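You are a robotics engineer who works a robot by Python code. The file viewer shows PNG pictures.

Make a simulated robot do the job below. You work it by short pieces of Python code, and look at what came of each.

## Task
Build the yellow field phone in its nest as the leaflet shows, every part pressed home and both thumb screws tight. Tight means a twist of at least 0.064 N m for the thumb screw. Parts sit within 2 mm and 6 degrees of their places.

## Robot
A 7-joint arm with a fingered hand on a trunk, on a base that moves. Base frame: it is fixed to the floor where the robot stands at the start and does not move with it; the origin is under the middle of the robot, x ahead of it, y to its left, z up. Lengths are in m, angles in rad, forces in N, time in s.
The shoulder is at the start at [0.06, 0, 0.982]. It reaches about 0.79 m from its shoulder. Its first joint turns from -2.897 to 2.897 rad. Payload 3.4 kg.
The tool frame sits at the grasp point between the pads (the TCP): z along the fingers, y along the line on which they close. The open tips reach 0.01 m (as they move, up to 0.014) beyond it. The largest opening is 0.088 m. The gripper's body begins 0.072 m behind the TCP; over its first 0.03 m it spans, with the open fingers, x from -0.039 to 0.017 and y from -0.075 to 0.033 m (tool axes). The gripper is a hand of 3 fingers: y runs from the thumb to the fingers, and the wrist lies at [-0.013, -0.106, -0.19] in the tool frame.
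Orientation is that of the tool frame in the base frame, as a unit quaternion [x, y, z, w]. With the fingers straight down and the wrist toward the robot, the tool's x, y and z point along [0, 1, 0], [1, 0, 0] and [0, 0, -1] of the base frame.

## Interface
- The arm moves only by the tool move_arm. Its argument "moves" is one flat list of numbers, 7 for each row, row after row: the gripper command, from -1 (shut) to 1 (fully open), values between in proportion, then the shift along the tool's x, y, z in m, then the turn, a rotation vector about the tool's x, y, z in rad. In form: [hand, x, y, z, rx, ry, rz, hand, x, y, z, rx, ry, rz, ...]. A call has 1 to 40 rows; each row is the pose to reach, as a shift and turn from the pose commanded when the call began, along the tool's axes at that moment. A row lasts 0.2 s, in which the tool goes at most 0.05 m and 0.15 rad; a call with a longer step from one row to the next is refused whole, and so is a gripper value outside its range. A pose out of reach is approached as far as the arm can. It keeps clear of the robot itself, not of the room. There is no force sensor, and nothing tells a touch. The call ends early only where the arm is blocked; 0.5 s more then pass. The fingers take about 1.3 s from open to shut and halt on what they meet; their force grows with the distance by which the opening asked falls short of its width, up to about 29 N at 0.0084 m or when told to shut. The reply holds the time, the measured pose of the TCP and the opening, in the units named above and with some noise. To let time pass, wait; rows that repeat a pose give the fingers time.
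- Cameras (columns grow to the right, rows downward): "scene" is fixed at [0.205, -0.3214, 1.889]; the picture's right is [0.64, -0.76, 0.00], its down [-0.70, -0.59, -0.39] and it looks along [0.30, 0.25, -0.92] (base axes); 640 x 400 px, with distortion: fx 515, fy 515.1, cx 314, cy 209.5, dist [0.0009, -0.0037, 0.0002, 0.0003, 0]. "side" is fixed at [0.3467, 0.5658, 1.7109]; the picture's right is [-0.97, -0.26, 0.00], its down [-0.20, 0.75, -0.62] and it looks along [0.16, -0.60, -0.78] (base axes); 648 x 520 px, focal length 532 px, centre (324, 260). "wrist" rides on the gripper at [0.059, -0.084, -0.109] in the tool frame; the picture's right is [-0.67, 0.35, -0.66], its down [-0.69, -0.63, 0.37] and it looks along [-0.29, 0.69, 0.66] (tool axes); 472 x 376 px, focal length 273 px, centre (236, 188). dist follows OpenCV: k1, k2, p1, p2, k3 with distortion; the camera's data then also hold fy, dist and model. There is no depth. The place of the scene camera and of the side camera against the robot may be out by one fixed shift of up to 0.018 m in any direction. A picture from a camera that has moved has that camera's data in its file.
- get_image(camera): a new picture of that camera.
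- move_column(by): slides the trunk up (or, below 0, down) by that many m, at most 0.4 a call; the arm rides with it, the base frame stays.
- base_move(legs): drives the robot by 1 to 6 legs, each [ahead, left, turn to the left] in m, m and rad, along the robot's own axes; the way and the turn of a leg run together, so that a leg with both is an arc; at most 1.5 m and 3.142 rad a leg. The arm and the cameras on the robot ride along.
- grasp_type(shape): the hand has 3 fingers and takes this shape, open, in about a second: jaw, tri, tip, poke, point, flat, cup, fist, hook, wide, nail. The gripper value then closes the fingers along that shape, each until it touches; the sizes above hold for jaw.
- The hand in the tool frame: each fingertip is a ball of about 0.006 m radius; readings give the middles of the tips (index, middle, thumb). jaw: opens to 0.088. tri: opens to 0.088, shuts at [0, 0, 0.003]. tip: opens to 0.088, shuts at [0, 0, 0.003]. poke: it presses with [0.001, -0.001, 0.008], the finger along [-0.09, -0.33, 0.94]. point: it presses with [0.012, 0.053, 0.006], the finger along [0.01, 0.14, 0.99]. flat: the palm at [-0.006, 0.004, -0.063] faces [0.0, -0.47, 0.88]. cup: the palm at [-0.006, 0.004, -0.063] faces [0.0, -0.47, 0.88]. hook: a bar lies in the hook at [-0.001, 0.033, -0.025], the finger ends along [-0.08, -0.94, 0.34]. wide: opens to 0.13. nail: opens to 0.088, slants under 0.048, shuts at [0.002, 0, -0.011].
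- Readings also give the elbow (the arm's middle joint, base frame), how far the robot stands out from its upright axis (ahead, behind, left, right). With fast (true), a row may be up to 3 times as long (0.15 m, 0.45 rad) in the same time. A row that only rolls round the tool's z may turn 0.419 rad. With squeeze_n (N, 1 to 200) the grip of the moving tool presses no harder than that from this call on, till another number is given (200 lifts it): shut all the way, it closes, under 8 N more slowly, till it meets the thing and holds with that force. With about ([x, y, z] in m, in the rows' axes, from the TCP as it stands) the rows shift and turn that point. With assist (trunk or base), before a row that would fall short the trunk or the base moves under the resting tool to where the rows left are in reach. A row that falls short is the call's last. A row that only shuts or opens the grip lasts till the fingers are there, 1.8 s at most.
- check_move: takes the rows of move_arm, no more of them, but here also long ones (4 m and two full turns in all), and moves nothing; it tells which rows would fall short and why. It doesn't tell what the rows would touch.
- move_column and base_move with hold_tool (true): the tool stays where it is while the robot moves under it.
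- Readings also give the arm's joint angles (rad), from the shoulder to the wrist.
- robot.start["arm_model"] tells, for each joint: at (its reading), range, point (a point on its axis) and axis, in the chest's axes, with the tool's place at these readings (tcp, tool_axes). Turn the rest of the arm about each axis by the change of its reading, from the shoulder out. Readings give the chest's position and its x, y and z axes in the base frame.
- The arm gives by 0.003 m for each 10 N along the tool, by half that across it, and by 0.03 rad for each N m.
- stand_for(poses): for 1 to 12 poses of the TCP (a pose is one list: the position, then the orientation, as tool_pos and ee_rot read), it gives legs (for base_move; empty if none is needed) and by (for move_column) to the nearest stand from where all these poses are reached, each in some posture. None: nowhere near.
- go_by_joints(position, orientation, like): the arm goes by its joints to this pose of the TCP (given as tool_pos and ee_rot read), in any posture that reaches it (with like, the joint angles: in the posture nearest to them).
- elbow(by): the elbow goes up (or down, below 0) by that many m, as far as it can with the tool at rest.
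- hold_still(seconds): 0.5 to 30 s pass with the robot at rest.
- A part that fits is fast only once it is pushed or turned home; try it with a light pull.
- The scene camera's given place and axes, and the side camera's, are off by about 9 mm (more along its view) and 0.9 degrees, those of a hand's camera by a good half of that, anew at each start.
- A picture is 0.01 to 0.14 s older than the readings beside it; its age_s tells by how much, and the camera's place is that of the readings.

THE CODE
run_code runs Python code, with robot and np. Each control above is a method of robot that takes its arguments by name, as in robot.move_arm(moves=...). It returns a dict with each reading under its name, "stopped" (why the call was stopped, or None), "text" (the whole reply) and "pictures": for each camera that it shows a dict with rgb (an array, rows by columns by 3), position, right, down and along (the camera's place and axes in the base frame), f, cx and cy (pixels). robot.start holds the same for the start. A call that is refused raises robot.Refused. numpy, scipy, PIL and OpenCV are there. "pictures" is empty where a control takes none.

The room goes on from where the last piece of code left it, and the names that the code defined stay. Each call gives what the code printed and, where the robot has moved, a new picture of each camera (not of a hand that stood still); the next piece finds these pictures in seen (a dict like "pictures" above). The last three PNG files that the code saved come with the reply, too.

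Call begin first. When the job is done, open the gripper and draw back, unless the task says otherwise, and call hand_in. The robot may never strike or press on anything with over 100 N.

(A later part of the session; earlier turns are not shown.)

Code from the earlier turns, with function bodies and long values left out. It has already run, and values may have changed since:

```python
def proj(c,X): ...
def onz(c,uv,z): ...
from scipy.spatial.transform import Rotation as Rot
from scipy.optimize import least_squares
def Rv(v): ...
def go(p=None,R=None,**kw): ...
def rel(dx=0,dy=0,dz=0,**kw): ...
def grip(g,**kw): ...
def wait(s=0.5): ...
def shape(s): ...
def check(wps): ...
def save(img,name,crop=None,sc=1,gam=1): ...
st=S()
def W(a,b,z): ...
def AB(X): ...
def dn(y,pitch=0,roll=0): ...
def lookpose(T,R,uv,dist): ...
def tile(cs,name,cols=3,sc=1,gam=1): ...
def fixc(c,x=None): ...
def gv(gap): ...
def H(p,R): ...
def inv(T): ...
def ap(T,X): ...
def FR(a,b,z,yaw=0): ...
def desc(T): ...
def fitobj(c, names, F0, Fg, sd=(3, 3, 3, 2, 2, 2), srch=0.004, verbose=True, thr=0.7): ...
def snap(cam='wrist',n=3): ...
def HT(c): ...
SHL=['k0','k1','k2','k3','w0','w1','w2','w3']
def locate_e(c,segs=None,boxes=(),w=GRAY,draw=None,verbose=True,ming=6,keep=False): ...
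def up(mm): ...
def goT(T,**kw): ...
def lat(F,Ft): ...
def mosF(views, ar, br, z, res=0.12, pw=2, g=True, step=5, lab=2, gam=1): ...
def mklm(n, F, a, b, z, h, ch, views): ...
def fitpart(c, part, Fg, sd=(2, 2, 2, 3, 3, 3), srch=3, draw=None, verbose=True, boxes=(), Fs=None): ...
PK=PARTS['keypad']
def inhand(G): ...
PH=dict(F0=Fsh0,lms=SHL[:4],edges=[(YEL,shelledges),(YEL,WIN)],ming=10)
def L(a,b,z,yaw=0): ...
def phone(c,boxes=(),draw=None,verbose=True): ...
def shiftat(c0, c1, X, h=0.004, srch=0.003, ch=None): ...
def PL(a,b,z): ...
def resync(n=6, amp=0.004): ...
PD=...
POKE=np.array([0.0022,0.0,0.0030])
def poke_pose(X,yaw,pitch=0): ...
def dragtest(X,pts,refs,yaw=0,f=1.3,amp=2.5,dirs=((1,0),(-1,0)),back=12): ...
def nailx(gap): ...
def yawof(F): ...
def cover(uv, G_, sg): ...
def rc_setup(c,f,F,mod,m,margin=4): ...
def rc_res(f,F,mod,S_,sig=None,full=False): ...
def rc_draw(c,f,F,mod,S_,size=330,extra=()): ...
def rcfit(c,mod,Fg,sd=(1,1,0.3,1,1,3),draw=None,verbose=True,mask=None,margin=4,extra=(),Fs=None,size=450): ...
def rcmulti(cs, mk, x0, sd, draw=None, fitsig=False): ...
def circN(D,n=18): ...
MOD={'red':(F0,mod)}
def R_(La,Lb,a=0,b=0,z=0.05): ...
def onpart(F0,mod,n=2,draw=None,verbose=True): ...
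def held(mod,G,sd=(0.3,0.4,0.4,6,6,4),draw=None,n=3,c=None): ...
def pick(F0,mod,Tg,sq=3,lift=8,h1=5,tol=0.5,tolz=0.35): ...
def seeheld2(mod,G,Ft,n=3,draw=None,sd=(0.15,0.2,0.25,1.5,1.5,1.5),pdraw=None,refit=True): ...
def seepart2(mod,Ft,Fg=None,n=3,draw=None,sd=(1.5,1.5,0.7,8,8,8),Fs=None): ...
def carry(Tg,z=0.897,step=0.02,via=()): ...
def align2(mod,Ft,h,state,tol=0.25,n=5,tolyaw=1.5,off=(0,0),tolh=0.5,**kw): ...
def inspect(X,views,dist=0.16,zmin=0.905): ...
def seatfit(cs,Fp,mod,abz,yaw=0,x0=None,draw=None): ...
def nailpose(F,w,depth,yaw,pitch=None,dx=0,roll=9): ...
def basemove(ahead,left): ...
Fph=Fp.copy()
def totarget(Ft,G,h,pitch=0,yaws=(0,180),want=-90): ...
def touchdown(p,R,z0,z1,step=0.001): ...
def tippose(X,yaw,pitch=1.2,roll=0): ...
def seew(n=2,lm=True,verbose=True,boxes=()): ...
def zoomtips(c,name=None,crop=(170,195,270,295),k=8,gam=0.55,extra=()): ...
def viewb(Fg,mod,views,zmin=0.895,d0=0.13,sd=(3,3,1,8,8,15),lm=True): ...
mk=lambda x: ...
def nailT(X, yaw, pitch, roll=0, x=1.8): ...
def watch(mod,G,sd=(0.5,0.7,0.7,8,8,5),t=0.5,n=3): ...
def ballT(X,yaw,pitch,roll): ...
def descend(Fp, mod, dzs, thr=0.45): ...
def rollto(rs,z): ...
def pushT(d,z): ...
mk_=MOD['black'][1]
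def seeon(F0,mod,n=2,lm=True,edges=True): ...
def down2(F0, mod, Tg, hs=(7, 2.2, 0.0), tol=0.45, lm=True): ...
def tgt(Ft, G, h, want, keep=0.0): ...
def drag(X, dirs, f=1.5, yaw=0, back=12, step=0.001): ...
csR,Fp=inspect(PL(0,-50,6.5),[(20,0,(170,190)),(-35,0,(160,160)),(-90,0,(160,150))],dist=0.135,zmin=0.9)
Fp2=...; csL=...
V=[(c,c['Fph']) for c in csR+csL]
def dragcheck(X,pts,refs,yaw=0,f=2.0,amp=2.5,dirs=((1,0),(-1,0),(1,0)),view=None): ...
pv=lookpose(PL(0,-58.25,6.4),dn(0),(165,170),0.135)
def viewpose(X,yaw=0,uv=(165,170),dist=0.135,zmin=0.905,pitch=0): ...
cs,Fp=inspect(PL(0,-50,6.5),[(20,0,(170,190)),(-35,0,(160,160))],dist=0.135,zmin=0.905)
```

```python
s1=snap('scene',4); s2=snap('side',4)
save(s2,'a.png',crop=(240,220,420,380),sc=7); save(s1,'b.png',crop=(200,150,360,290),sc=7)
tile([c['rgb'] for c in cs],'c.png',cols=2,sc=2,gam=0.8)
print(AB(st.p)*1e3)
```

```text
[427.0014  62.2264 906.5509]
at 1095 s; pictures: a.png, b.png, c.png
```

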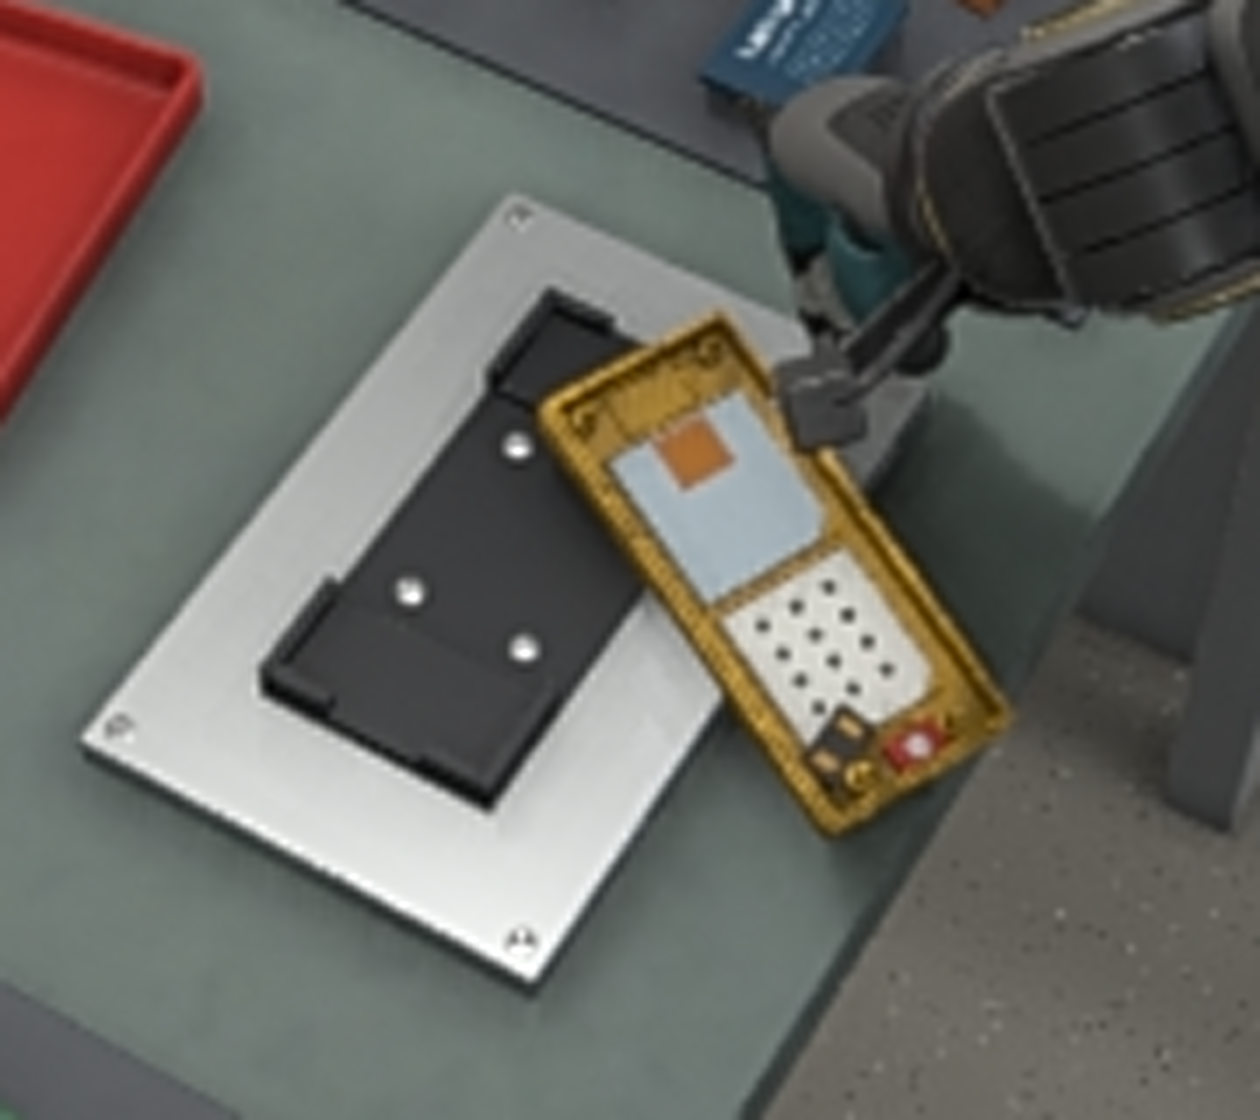

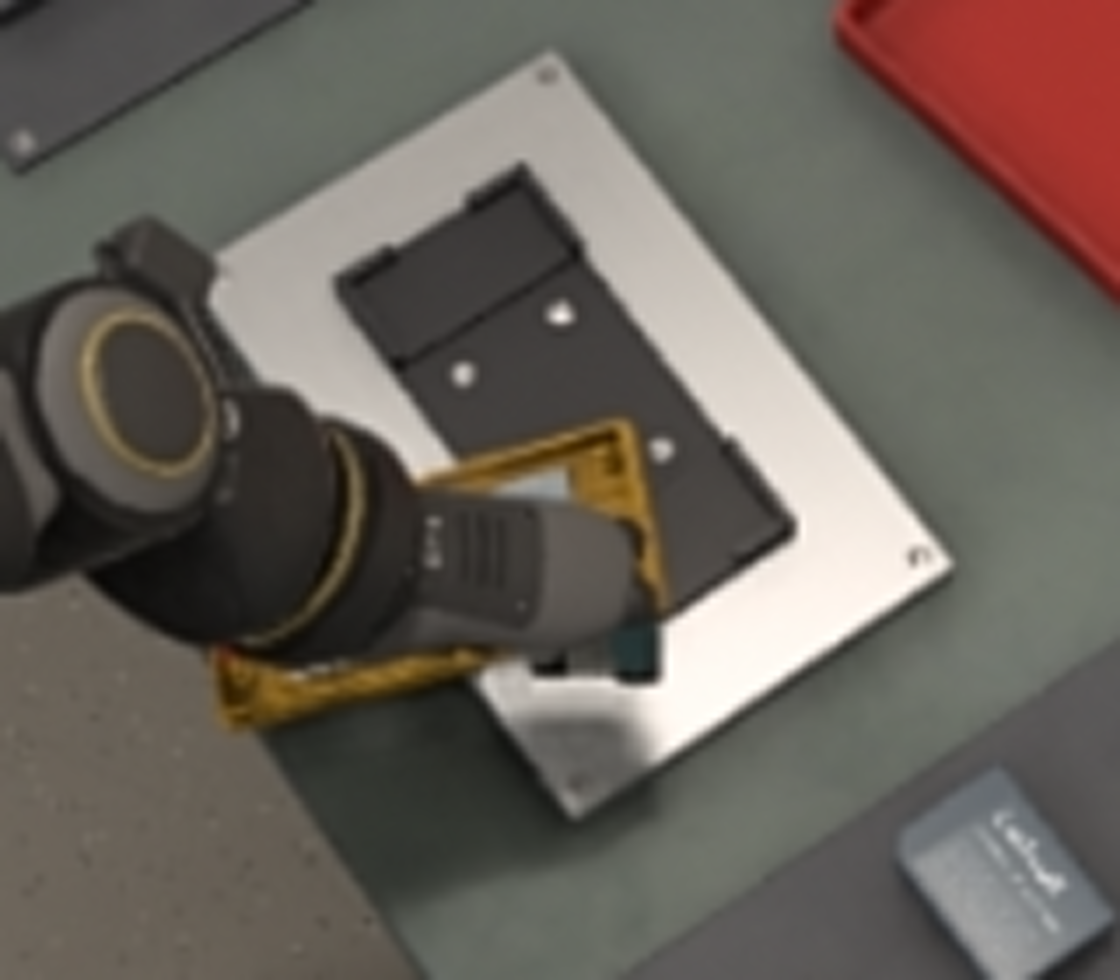

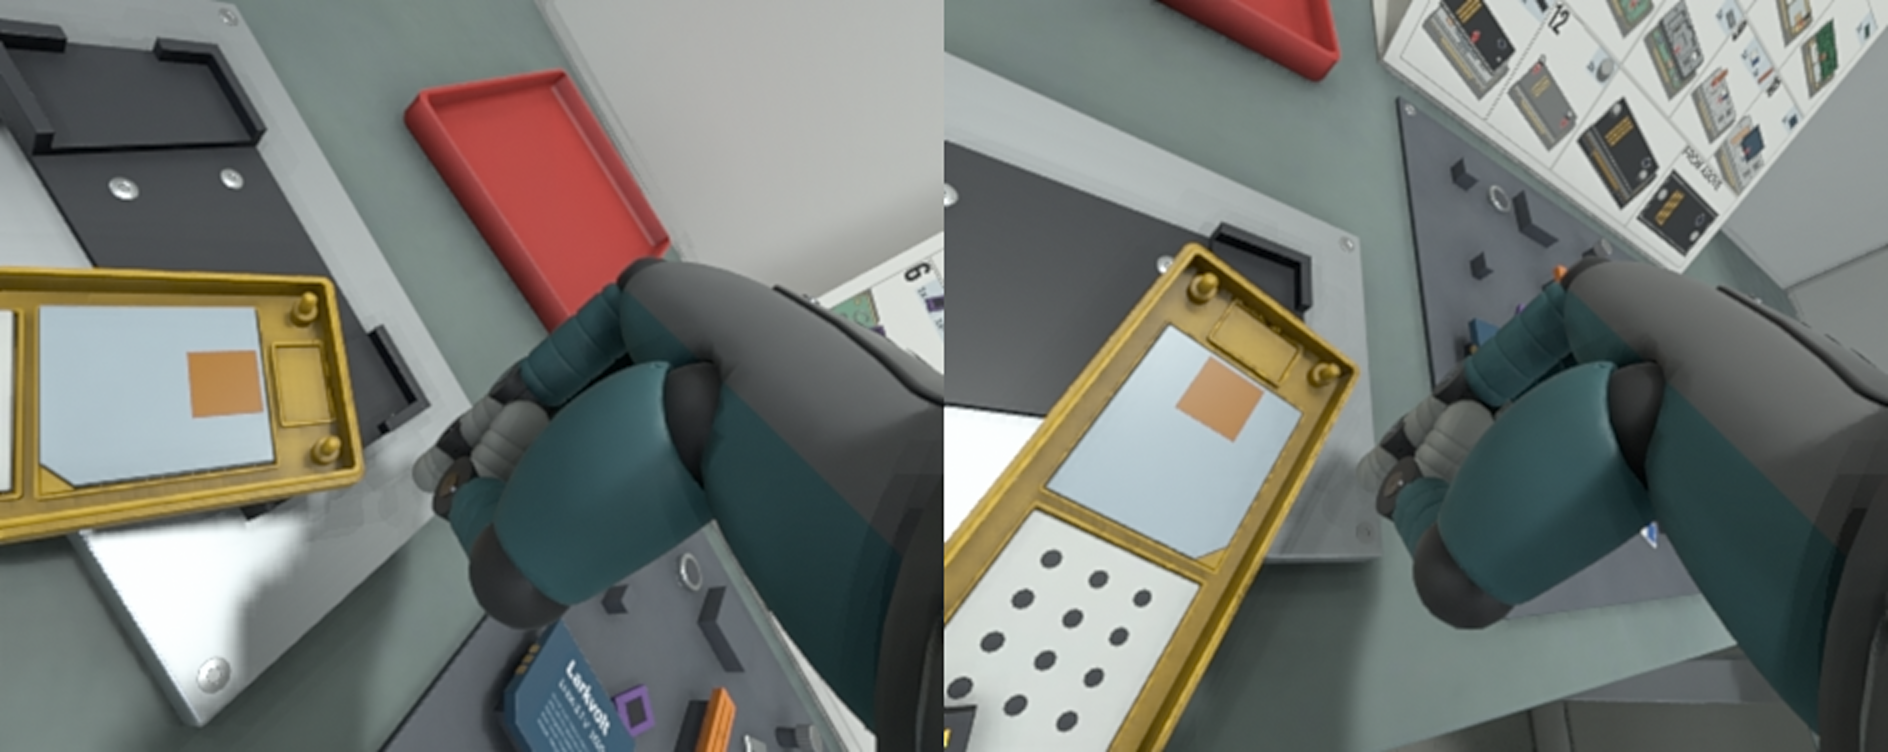

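```python
go(np.r_[st.p[:2],0.95],step=0.012)
Xs=W(0.42,0.125,0.875); cs=[]
for y,uv in ((0,(150,170)),(40,(150,180)),(70,(150,180)),(100,(160,170))):
    p=viewpose(Xs,y,uv,0.17,zmin=0.935)
    t=check([(p,dn(y))])
    if not t.startswith('every'): print(y,t[:120]); continue
    go(p,dn(y)); wait(0.5); c=snap(n=3); cs.append(c); print(y,AB(p)*1e3,st.last['joint angles'])
tile([c['rgb'] for c in cs],'a.png',cols=2,sc=1.7,gam=0.8)
print(SHL,PK.keys(),PK['size'],PD['size'],PK.get('lms'),PD.get('lms'),PH.keys())
```

```text
0 would fall short: row 1 (row 1: joint 4 at its end (1 is at the shoulder); short by 0.014 m and 0.157 rad; the last pose
40 [425.1556  66.8521 935.0425] [-0.846, -0.202, -0.951, 2.334, 0.595, 0.543, -1.281]
70 [453.5389  77.2203 935.0425] [-0.78, 0.307, -1.047, 2.011, 1.03, 1.159, -1.991]
100 [474.8682  86.8903 936.1161] [-0.548, 0.565, -0.852, 1.66, 0.981, 1.532, -2.293]
['k0', 'k1', 'k2', 'k3', 'w0', 'w1', 'w2', 'w3'] dict_keys(['F0', 'lms', 'edges', 'size', 'poly']) (42, 46, 3.6) (44, 48, 4.0) ['kd00', 'kd01', 'kd02', 'kd03', 'kd10', 'kd11', 'kd12', 'kd13', 'kd20', 'kd21', 'kd22', 'kd23'] None dict_keys(['F0', 'lms', 'edges', 'ming'])
at 1104 s; pictures: scene, wrist, side, a.png
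```

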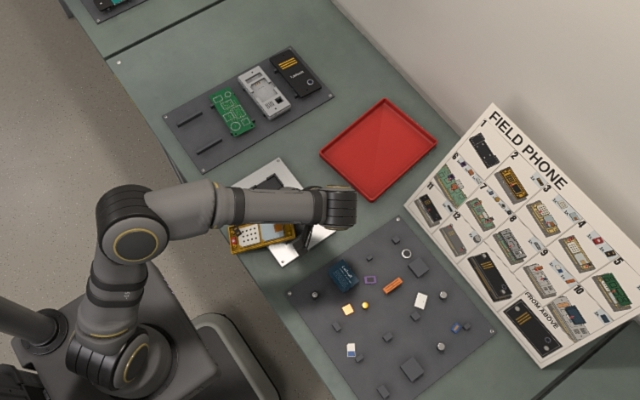

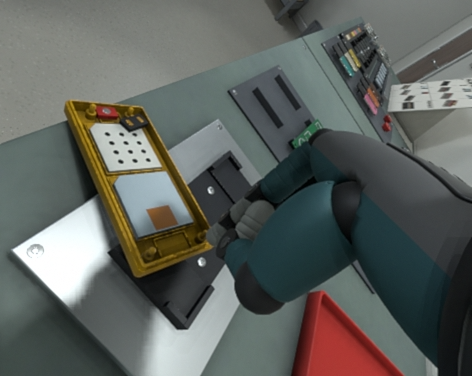

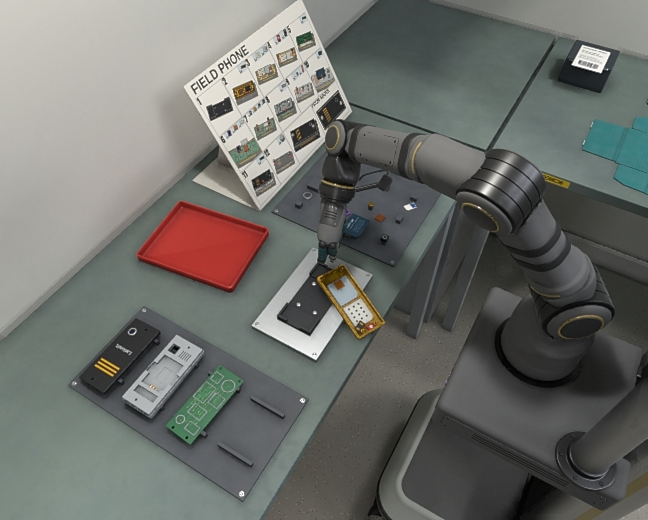

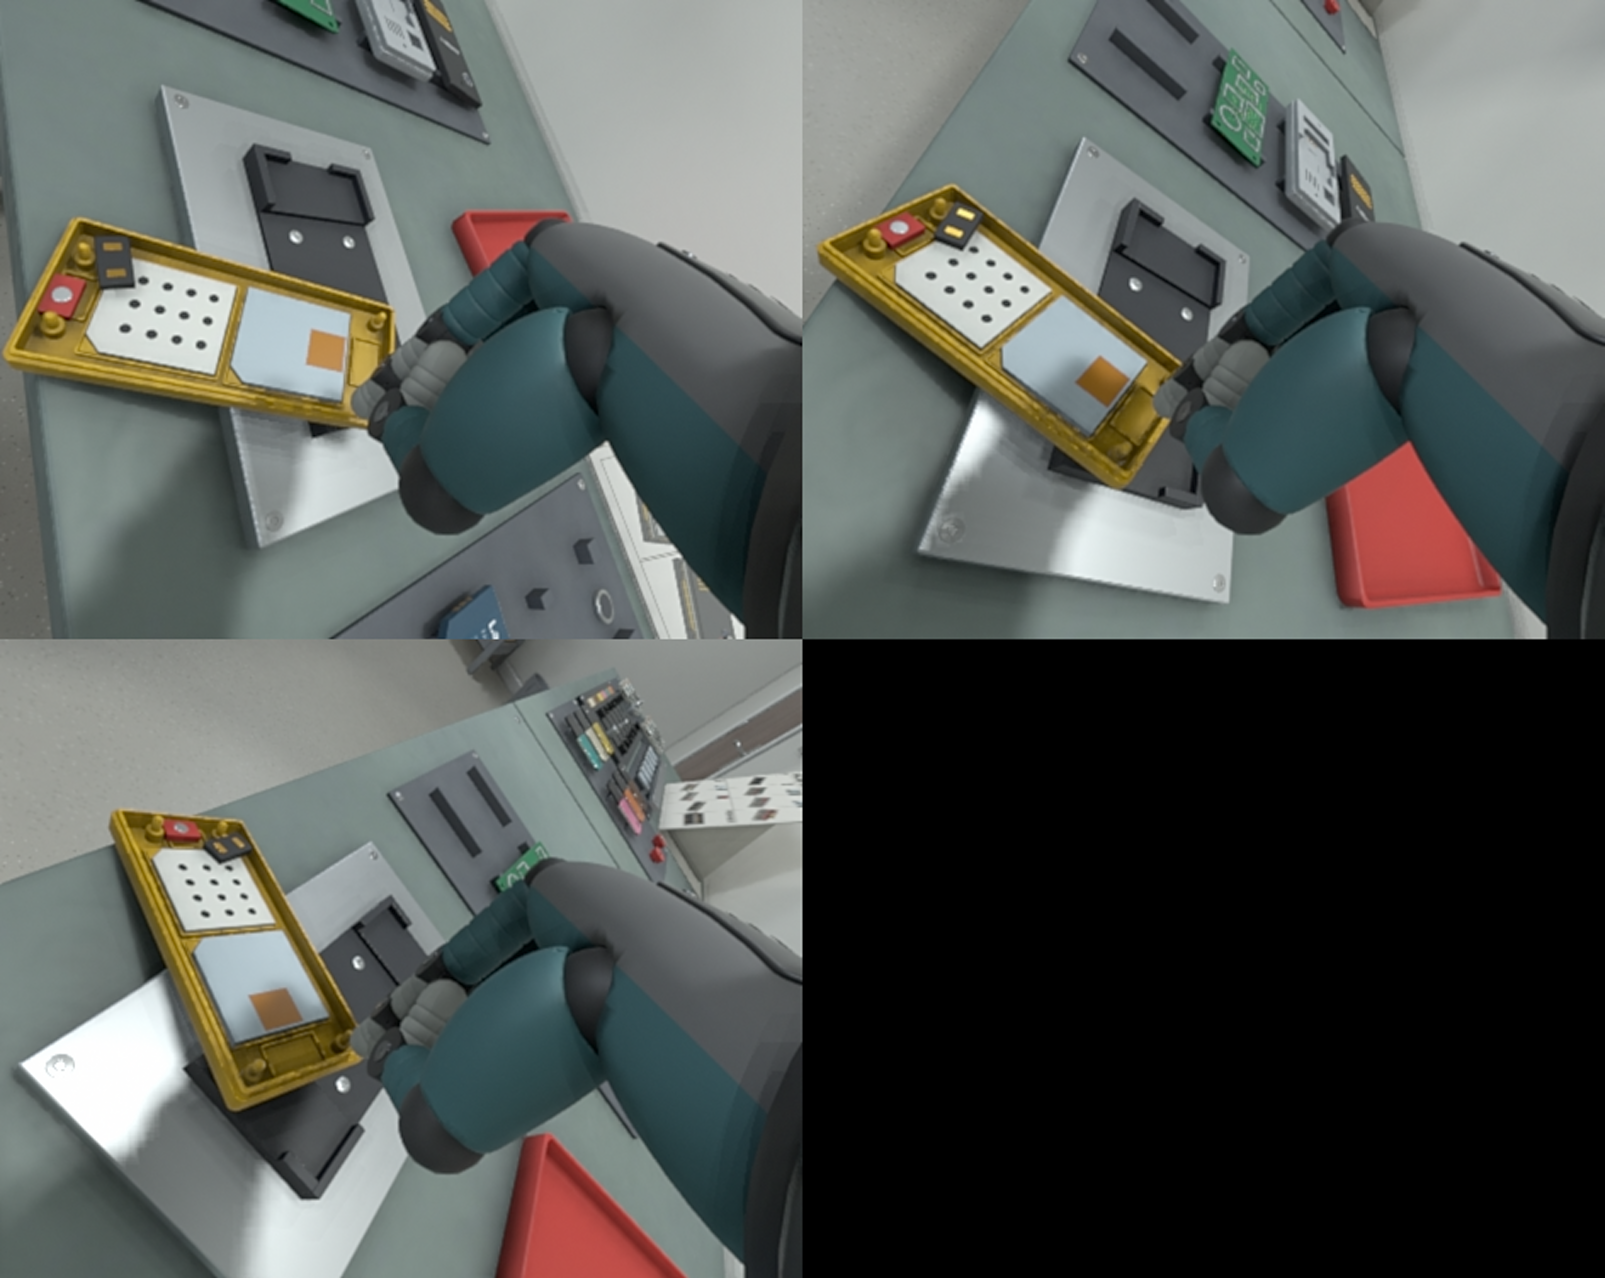

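```python
Lp=np.array([[0.5,60.3,6.6],[-9.8,39.7,5.7],[-9.8,12.7,5.7],[12,12.7,5.7],[0,-38.3,6.4]])/1e3
UV=[np.array([(62,296),(125,328),(201,345),(214,298),(328,350)])/1.7,
    (np.array([(901,228),(931,275),(987,318),(1025,289),(1103,380)])-[802.4,0])/1.7,
    (np.array([(181,829),(182,868),(205,914),(251,911),(275,1009)])-[0,639.2])/1.7]
F0_=FR(420,125,865,68)
def res(v): 
    F=F0_@H(v[:3]/1e3,Rv(np.radians(v[3:]))); return np.concatenate([(proj(fixc(c),ap(F,Lp))-u).ravel() for c,u in zip(cs,UV)])
o=least_squares(res,np.zeros(6)); Fs=F0_@H(o.x[:3]/1e3,Rv(np.radians(o.x[3:]))); print(desc(Fs),np.abs(o.fun).max())
# landmarks on the filled shell, from the views taken while it lay in the nest
Fref=Fph@L(0,-0.4,0); SH2=[]
for i,(a_,b_,z_,h_) in enumerate([(a_,b_,5.7,3.5) for a_ in(-9.8,1.1,12) for b_ in(12.7,21.7,30.7)]+[(-9.8,39.7,5.7,3.5),(8.5,-30,6.4,3.5),(-8.8,-30,6.4,3.5),(-8.8,-46,6.4,3),(8.5,-46,6.4,3),(-18,48,5.6,4),(-19,-3,6.4,4)]):
    SH2.append(mklm('sh%d'%i,Fref,a_,b_,z_,h_,2,csR+csL[1:]))
for c in cs:
    F=fitobj(c,SH2,Fref,Fs,sd=(2,2,2,2,2,2))
cor=np.array([[31,70,0],[-31,70,0],[-31,-70,0],[31,-70,0]])/1e3
print((AB(ap(Fs,cor))*1e3).round(1))
save(mosF([(c,Fs) for c in cs],(-45,45),(-85,85),6.5,res=0.14,gam=0.8),'a.png')
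print([ (AB(onz(fixc(cs[0]),np.array(u)/1.7,0.85))*1e3).round(0) for u in ((30,400),(55,600))])
```

```text
abz [418.36 115.01 866.73] yaw 67.68 tilt(about b,a) 0.94 -12.03 4.003285763015441
  fit ['sh0', 'sh1', 'sh2', 'sh3', 'sh4', 'sh5', 'sh6', 'sh7', 'sh8', 'sh9', 'sh10', 'sh11', 'sh12', 'sh13', 'sh14', 'sh15'] rms 0.09 abz [418.75 115.03 866.23] yaw 65.21 tilt(about b,a) -0.26 -15.31
  fit ['sh0', 'sh1', 'sh2', 'sh3', 'sh4', 'sh5', 'sh6', 'sh7', 'sh8', 'sh9', 'sh10', 'sh11', 'sh12', 'sh13', 'sh14', 'sh15'] rms 0.08 abz [419.41 114.8  867.  ] yaw 65.01 tilt(about b,a) 0.14 -14.95
  fit ['sh0', 'sh1', 'sh2', 'sh3', 'sh4', 'sh5', 'sh6', 'sh7', 'sh8', 'sh9', 'sh10', 'sh11', 'sh12', 'sh13', 'sh14', 'sh15'] rms 0.06 abz [418.46 114.35 867.49] yaw 65.18 tilt(about b,a) 0.02 -14.79
[[366.7 169.5 851.6]
 [343.2 112.1 852.7]
 [470.   60.6 881.8]
 [493.6 117.9 880.8]]
[array([350., 103., 850.]), array([350.,  40., 850.])]
at 1104 s; pictures: a.png
```

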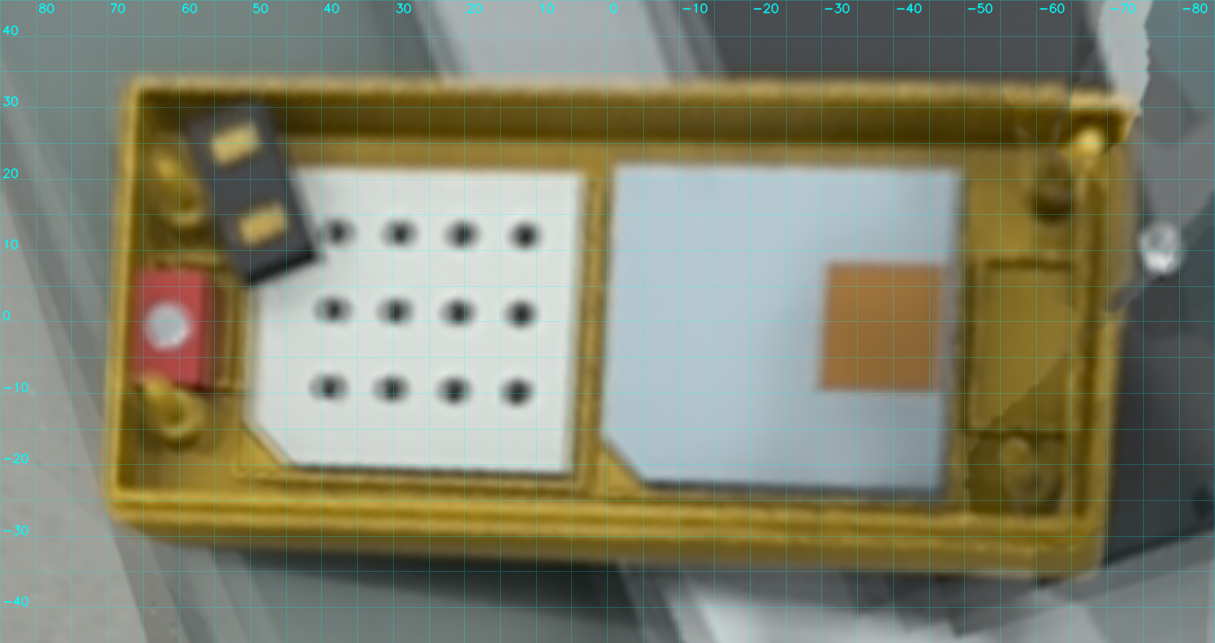

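```python
Fl=[fitobj(c,SH2,Fref,Fs,sd=(2,2,2,3,3,3),verbose=False) for c in cs]
m=np.mean([lat(F,Fl[1]) for F in Fl],0); Fs=Fl[1]@H(m[:3]/1e3,Rv(np.radians(m[3:]))); print(desc(Fs))
go(np.r_[st.p[:2],0.96]); shape('jaw'); grip(gv(0.078)); print(st.last['fingertips'],st.last['finger_gap'])
FLIP=np.array([[0,1,0],[1,0,0],[0,0,-1.]])
Gs=inv(H(np.array([0,0.001,0.0085]),FLIP))   # shell frame in the hand: TCP 8.5 mm over the shell bottom
Tg=Fs@inv(Gs)
def along(T,mm): return T@H([0,0,-mm/1e3],np.eye(3))
print(check([(along(Tg,30)[:3,3],Tg[:3,:3]),(Tg[:3,3],Tg[:3,:3]),(Tg[:3,3]+[0,0,0.035],Tg[:3,:3]),(W(0.482,0.139,0.915),dn(0)),(W(0.482,0.139,0.877),dn(0))])[:200])
goT(up(20)@along(Tg,40),step=0.02); goT(along(Tg,22),step=0.012); wait(0.5); c=snap(n=3)
F=fitobj(c,SH2,Fref,Fs,sd=(1.5,1.5,1.5,0.3,0.3,0.3)); print(inhand(inv(HT(c))@F))
save(c,'a.png',sc=2,gam=0.8)
```

```text
abz [418.88 114.72 866.92] yaw 65.12 tilt(about b,a) -0.04 -15.05
[[0.0052, 0.042, 0.0055], [-0.0087, 0.0457, 0.0034], [-0.0001, -0.0463, 0.0028]] 0.0794
every row is in reach
fingertips at the last pose, as now bent (base frame): [[0.544, 0.002, 0.872], [0.544, -0.013, 0.874], [0.457, 0.02, 0.874]]
  fit ['sh0', 'sh1', 'sh2', 'sh3', 'sh4', 'sh5', 'sh6', 'sh7', 'sh8', 'sh9', 'sh14', 'sh15'] rms 0.12 abz [418.92 114.61 866.52] yaw 65.05 tilt(about b,a) -0.08 -15.06
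in hand xyz [-0.85 -0.37 30.4 ] tilt about y 0.0 about x -0.2
at 1110 s; pictures: scene, wrist, side, a.png
```

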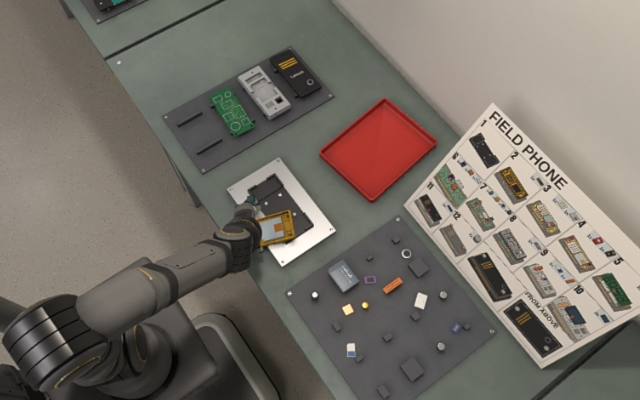

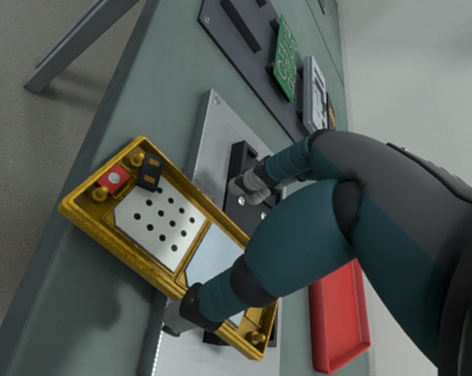

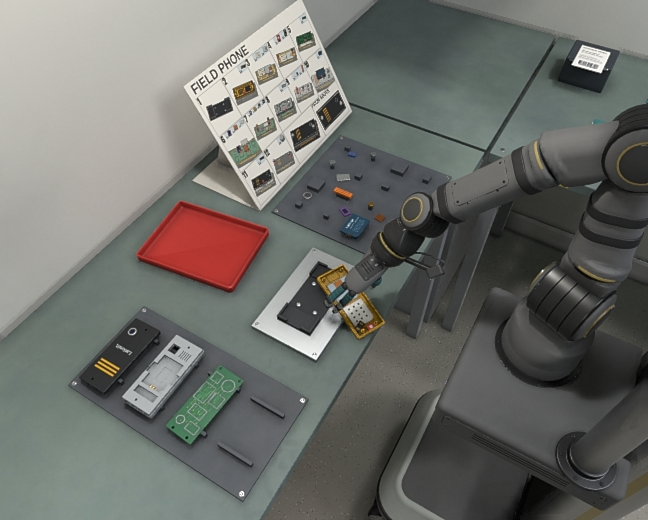

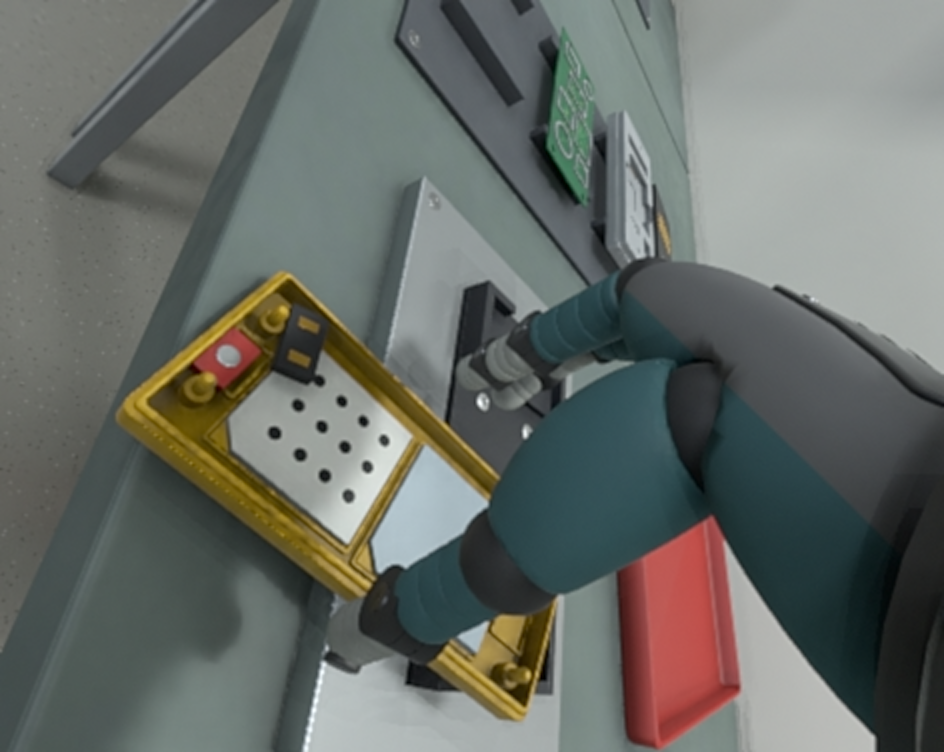

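```python
goT(along(Tg,8),step=0.005); wait(0.5); c=snap(n=2); F=fitobj(c,SH2,Fref,Fs,sd=(1.5,1.5,1.5,0.3,0.3,0.3)); print(inhand(inv(HT(c))@F),c['tips']*1e3)
goT(Tg,step=0.003); wait(0.5); c=snap(n=2); F=fitobj(c,SH2,Fref,Fs,sd=(1.5,1.5,1.5,0.3,0.3,0.3)); print(inhand(inv(HT(c))@F),c['tips']*1e3)
grip(gv(0.068),squeeze_n=4); print(st.last['fingertips'])
grip(-1,squeeze_n=4); print(st.last['fingertips'],st.last['finger_gap'])
grip(-1,squeeze_n=10); wait(0.5); c=snap(n=3); F=fitobj(c,SH2,Fref,F,sd=(1.5,1.5,1.5,2,2,2)); G=inv(HT(c))@F; print(inhand(G),c['tips']*1e3,st.last['finger_gap'])
save(c,'a.png',sc=2,gam=0.8)
```

```text
fit ['sh0', 'sh1', 'sh2', 'sh3', 'sh4', 'sh5', 'sh6', 'sh7', 'sh8', 'sh9', 'sh14', 'sh15'] rms 0.11 abz [418.48 115.1  867.04] yaw 65.15 tilt(about b,a) -0.19 -15.13
in hand xyz [-1.34 -0.07 17.08] tilt about y -0.0 about x -0.3 [[  5.2  42.    5.5]
 [ -9.9  45.4   2.4]
 [ -0.3 -45.5   2.6]]
  fit ['sh0', 'sh1', 'sh2', 'sh3', 'sh4', 'sh5', 'sh6', 'sh7', 'sh8', 'sh9', 'sh14', 'sh15'] rms 0.22 abz [419.23 114.33 866.44] yaw 65.11 tilt(about b,a) -0.08 -15.11
in hand xyz [-1.38 -0.34  8.42] tilt about y -0.1 about x -0.2 [[  5.2  42.    5.5]
 [ -9.9  45.4   2.4]
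 [ -0.3 -45.5   2.6]]
[[0.0055, 0.0394, 0.0046], [-0.0093, 0.0391, 0.0045], [0.0, -0.0402, 0.0032]]
[[0.0053, 0.0418, 0.0041], [-0.0103, 0.036, 0.003], [0.0002, -0.0348, 0.0021]] 0.0629
  fit ['sh0', 'sh1', 'sh2', 'sh3', 'sh4', 'sh5', 'sh6', 'sh7', 'sh8', 'sh9', 'sh14'] rms 0.03 abz [419.92 117.04 866.76] yaw 64.03 tilt(about b,a) -0.48 -14.70
in hand xyz [-0.94  2.4   8.03] tilt about y 0.3 about x -0.3 [[  5.1  38.7   4.6]
 [ -8.6  37.4   3.4]
 [  0.6 -32.9   3.2]] 0.0623
at 1117 s; pictures: scene, wrist, side, a.png
```

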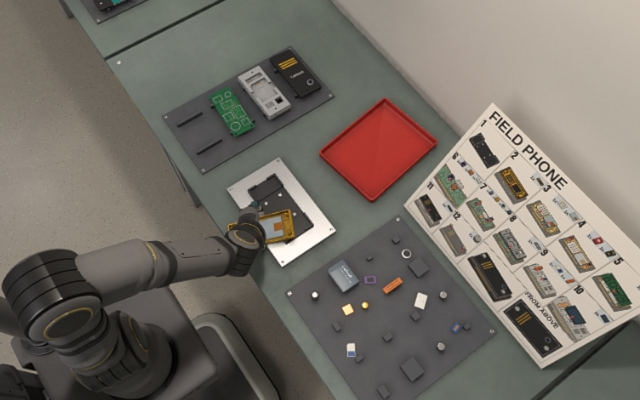

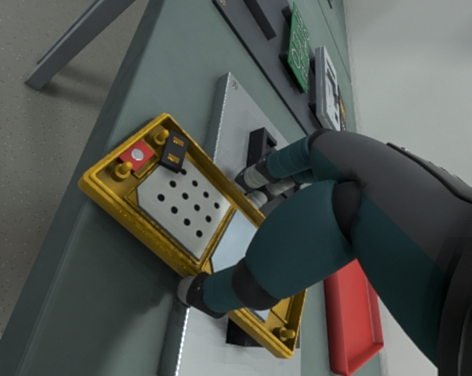

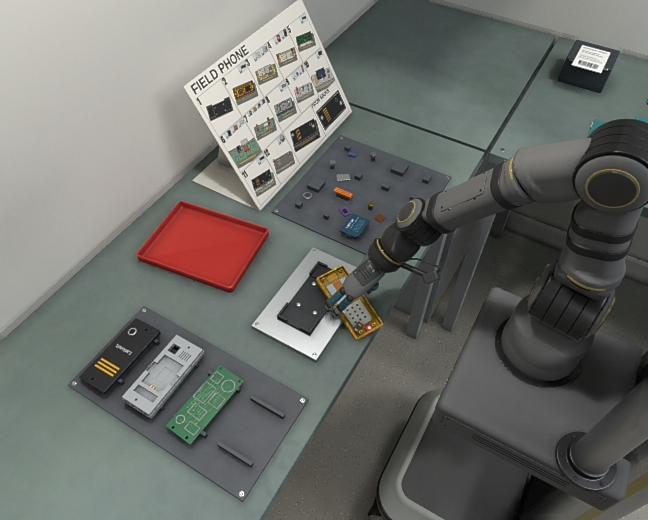

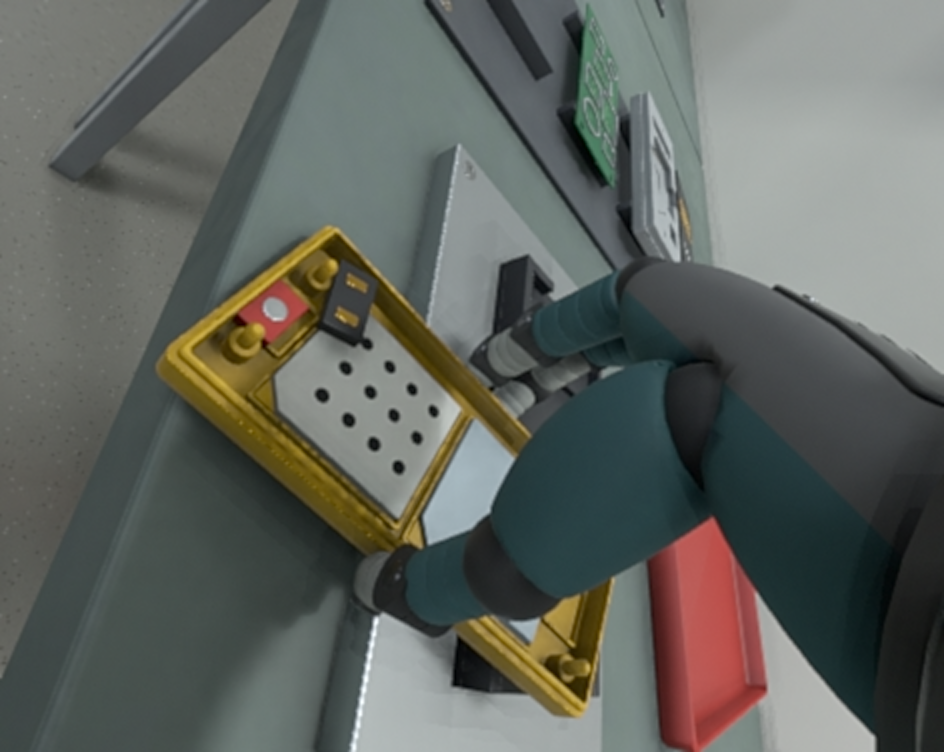

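```python
def seeshell(G,n=3,sd=(1,1,1,2,2,2)):
    wait(0.5); c=snap(n=n); F=fitobj(c,SH2,Fref,HT(c)@G,sd=sd,verbose=False); G=inv(HT(c))@F
    print(' ',inhand(G),'yaw %.2f'%np.degrees(np.arctan2(G[0,0],G[1,0])),st.last['finger_gap'],(c['tips']*1e3).round(1).tolist()); return c,G
rel(dz=0.005,step=0.002); c,G=seeshell(G)
if abs(G[2,3]-0.008)<0.0015:
    rel(dz=0.022,step=0.005); c,G=seeshell(G)
    go(st.p+W(0.015,0,0.005),dn(62),step=0.008,rstep=0.04); c,G=seeshell(G)
save(c,'a.png',sc=2,gam=0.8)
```

```text
in hand xyz [-1.01  2.4   8.16] tilt about y -0.1 about x -0.2 yaw -1.09 0.0623 [[5.1, 38.7, 4.6], [-8.6, 37.4, 3.4], [0.6, -32.9, 3.2]]
  in hand xyz [-1.    2.46  8.26] tilt about y -0.1 about x -0.3 yaw -1.13 0.0623 [[5.1, 38.7, 4.6], [-8.6, 37.4, 3.4], [0.6, -32.9, 3.2]]
  in hand xyz [-0.51  2.46  8.27] tilt about y 0.0 about x 0.0 yaw -2.04 0.0615 [[5.1, 38.7, 4.6], [-8.6, 37.4, 3.4], [1.1, -33.2, 3.5]]
at 1123 s; pictures: scene, wrist, side, a.png
```

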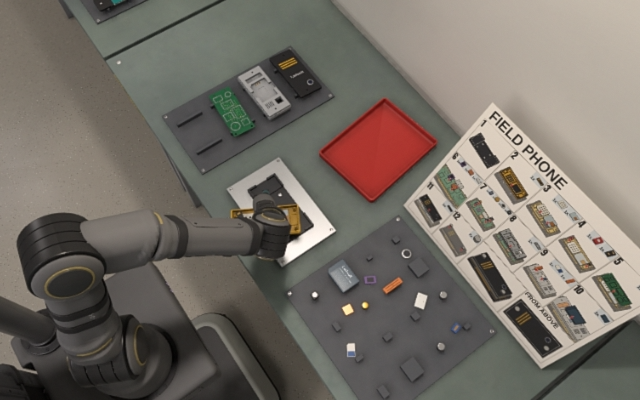

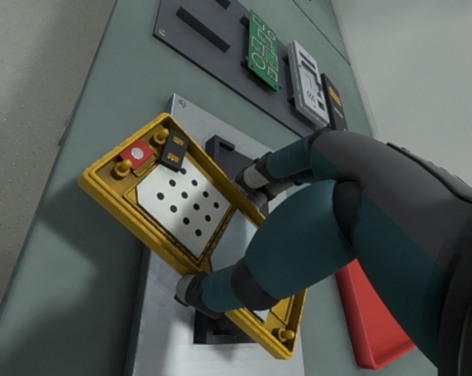

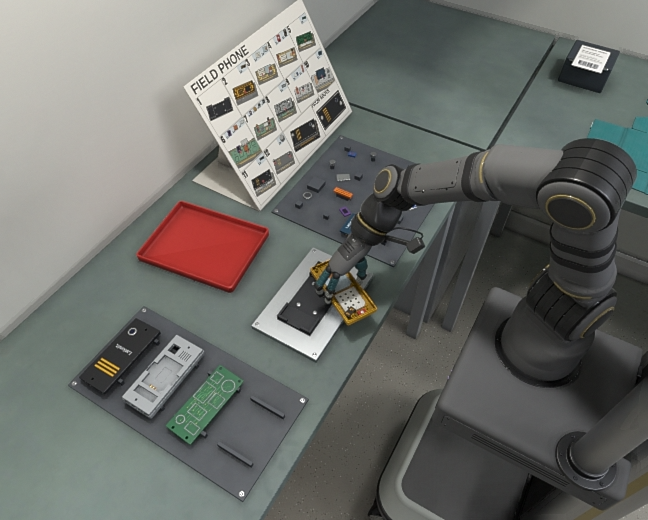

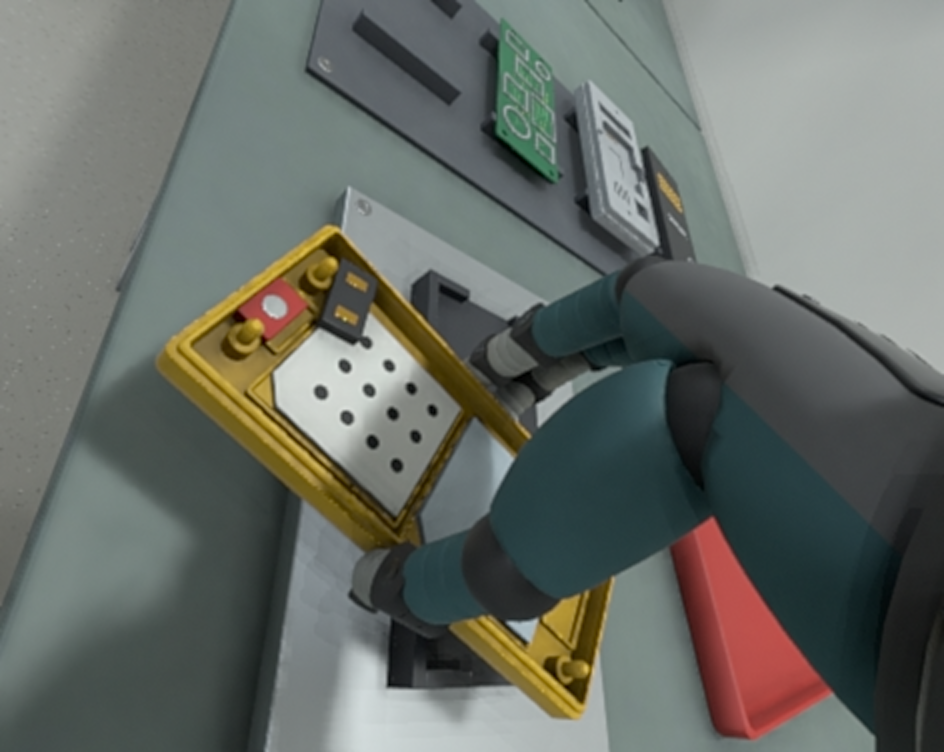

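```python
Fn=FR(482.0,139.1,869.2,-0.33)
Tg=up(20)@Fn@inv(G); go(np.r_[Tg[:2,3],st.p[2]],Tg[:3,:3],step=0.008,rstep=0.07); goT(up(10)@Fn@inv(G),step=0.006)
def seeS(G,draw=None,n=3):
    wait(0.5); c=snap(n=n); F=HT(c)@G
    locate_e(c,boxes=[(F,62,140,0,10)],verbose=False,draw=draw and 'b.png')
    F=fitobj(c,SH2,Fref,HT(c)@G,sd=(0.5,0.5,0.3,1,1,1),verbose=False); e0=lat(F,Fn)
    F=fitpart(c,PH,F,sd=(0.6,0.6,0.1,0.1,0.1,0.3),verbose=False,draw=draw,srch=2.5); e=lat(F,Fn)
    print('  lm',e0.round(2),'edges',e.round(2),np.round(st.fq,2),'h-cmd',(AB(c['P']-c['cp'])*1e3).round(1)); return c,F,e
c,F,e=seeS(G,draw='a.png')
```

```text
lm [ 0.36 -0.47  9.43  1.28  0.52  0.54] edges [-0.21 -0.5   9.77  1.31  0.3   0.03] [  0.   204.     0.14] h-cmd [ 0.4 -0.1 -0.4]
at 1129 s; pictures: scene, wrist, side, b.png, a.png
```

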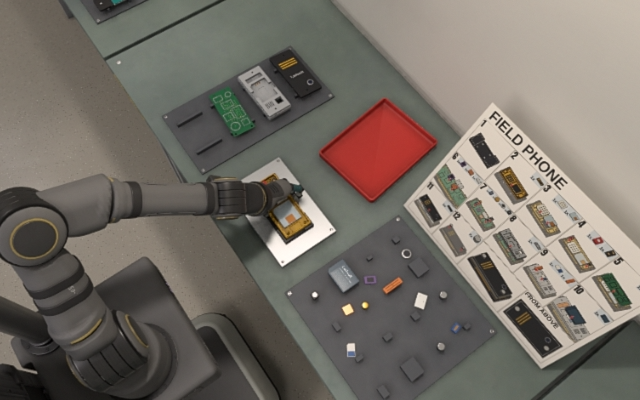

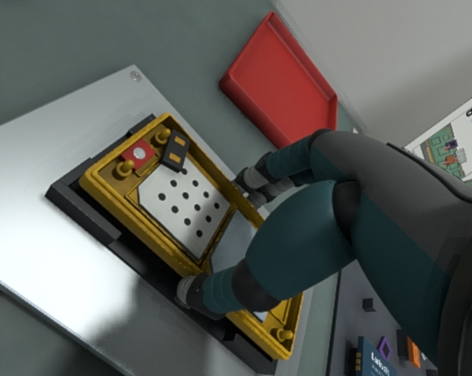

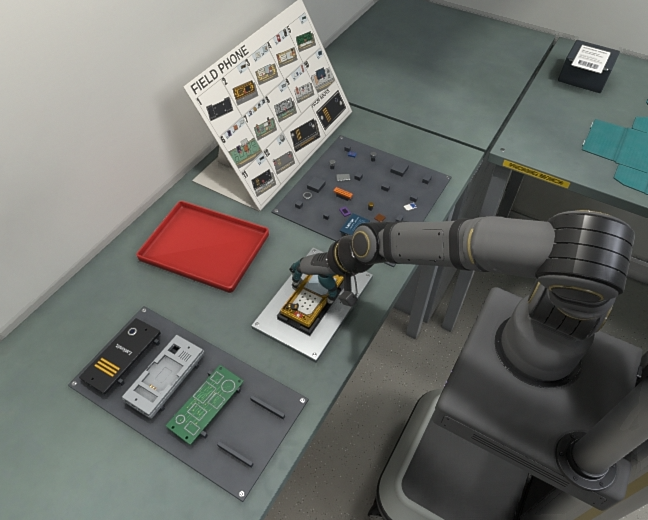

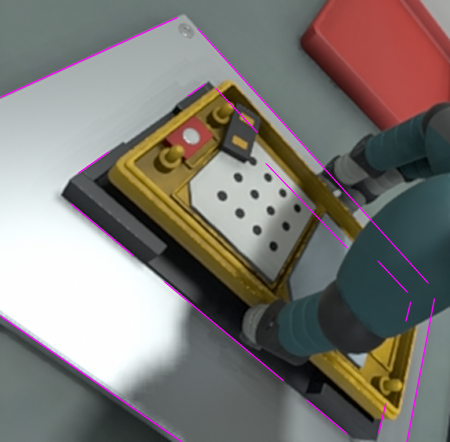

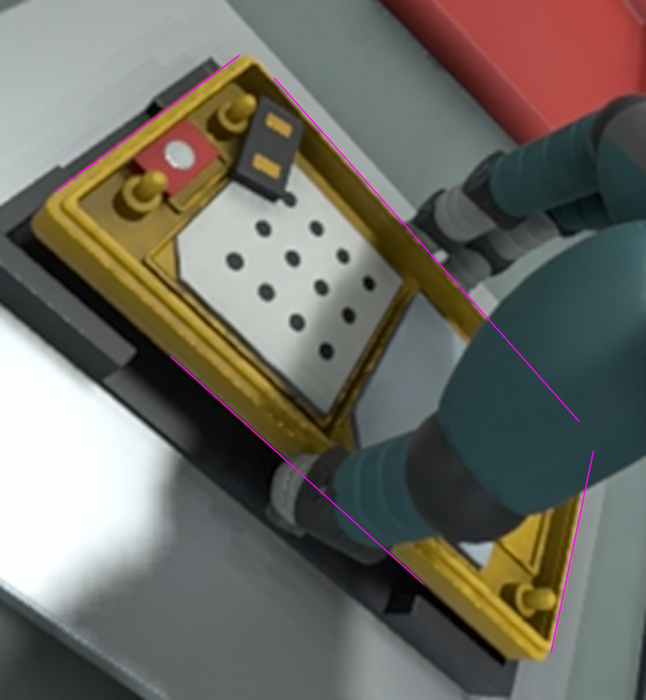

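```python
def fixpose(c,F,Ft,h,gain=0.8,rg=0.8,step=0.002):
    # move the hand so that the held part (seen at F) goes to h mm over Ft
    Fd=up(h)@Ft; Q=Rv(rg*Rot.from_matrix(Fd[:3,:3]@F[:3,:3].T).as_rotvec()); d=(Fd[:3,3]-F[:3,3])*[gain,gain,1]
    return go(c['cp']+d+(Q-np.eye(3))@(c['P']-F[:3,3]),Q@c['cR'],step=step,rstep=0.02)
for h in (7.5,7.0):
    fixpose(c,F,Fn,h); G=inv(HT(c))@F; c,F,e=seeS(G)
for h in (4.5,2.2,0.2):
    if np.abs(e[:2]).max()>0.6 or abs(e[5])>0.4 : break
    z0=e[2]; fixpose(c,F,Fn,h,gain=0.6,rg=0.4); G=inv(HT(c))@F; c,F,e=seeS(G,draw='a.png')
    if e[2]>h+0.9 or np.abs(e[3:5]).max()>1.2: print('not following'); break
```

```text
lm [-0.18  0.26  7.11  0.69  0.5   0.53] edges [-0.68  0.19  7.43  0.71  0.28  0.06] [  0.   203.     0.12] h-cmd [-0.1  0.1 -0.5]
  lm [ 0.17 -0.3   6.9  -0.03  0.54  1.28] edges [-0.29 -0.36  7.22 -0.08  0.37  0.89] [  0.   201.     0.12] h-cmd [-0.2  0.2 -0.4]
at 1131 s; pictures: scene, wrist, side
```

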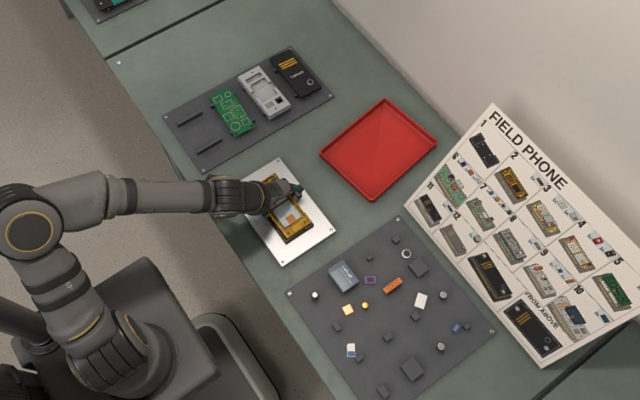

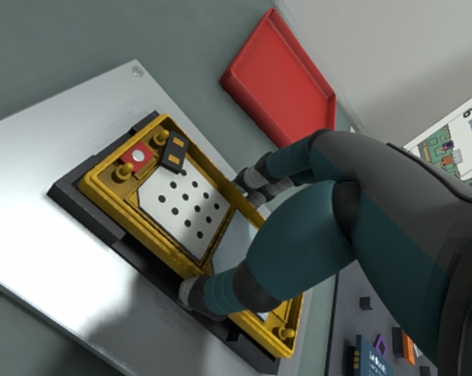

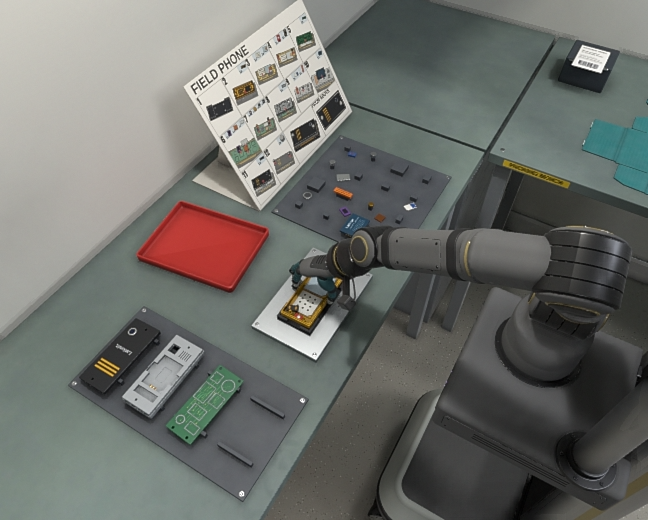

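```python
for i in range(4):
    fixpose(c,F,Fn,6.8,gain=0.6,rg=0.6); G=inv(HT(c))@F; c,F,e=seeS(G)
    if np.abs(e[:2]).max()<0.4 and abs(e[5])<0.3: break
for h in (4.5,2.2,0.2):
    if np.abs(e[:2]).max()>0.7 or abs(e[5])>0.5 : break
    z0=e[2]; fixpose(c,F,Fn,h,gain=0.5,rg=0.3); G=inv(HT(c))@F; c,F,e=seeS(G,draw='a.png')
    if e[2]>h+0.9 or np.abs(e[3:5]).max()>1.2: print('not following'); break
```

```text
lm [ 0.99  0.48  6.46  0.72 -0.41  0.32] edges [ 0.48  0.45  6.84  0.69 -0.63 -0.14] [  0.   200.     0.14] h-cmd [ 0.2  0.3 -0.5]
  lm [ 0.8  -0.25  5.99  0.37 -0.18  0.22] edges [ 0.3  -0.27  6.34  0.35 -0.39 -0.2 ] [  0.   200.     0.13] h-cmd [ 0.3 -0.2 -0.9]
  lm [-0.22  0.13  4.5   0.61  0.57  0.22] edges [-0.68  0.08  4.83  0.61  0.35 -0.16] [  0.   199.     0.12] h-cmd [-0.3  0.  -0.7]
  lm [-0.43 -0.16  2.1  -0.91  1.    0.25] edges [-0.75 -0.28  2.41 -1.    0.85 -0.12] [  0.   201.     0.12] h-cmd [-0.5  0.  -0.3]
at 1135 s; pictures: scene, wrist, side, b.png, a.png
```

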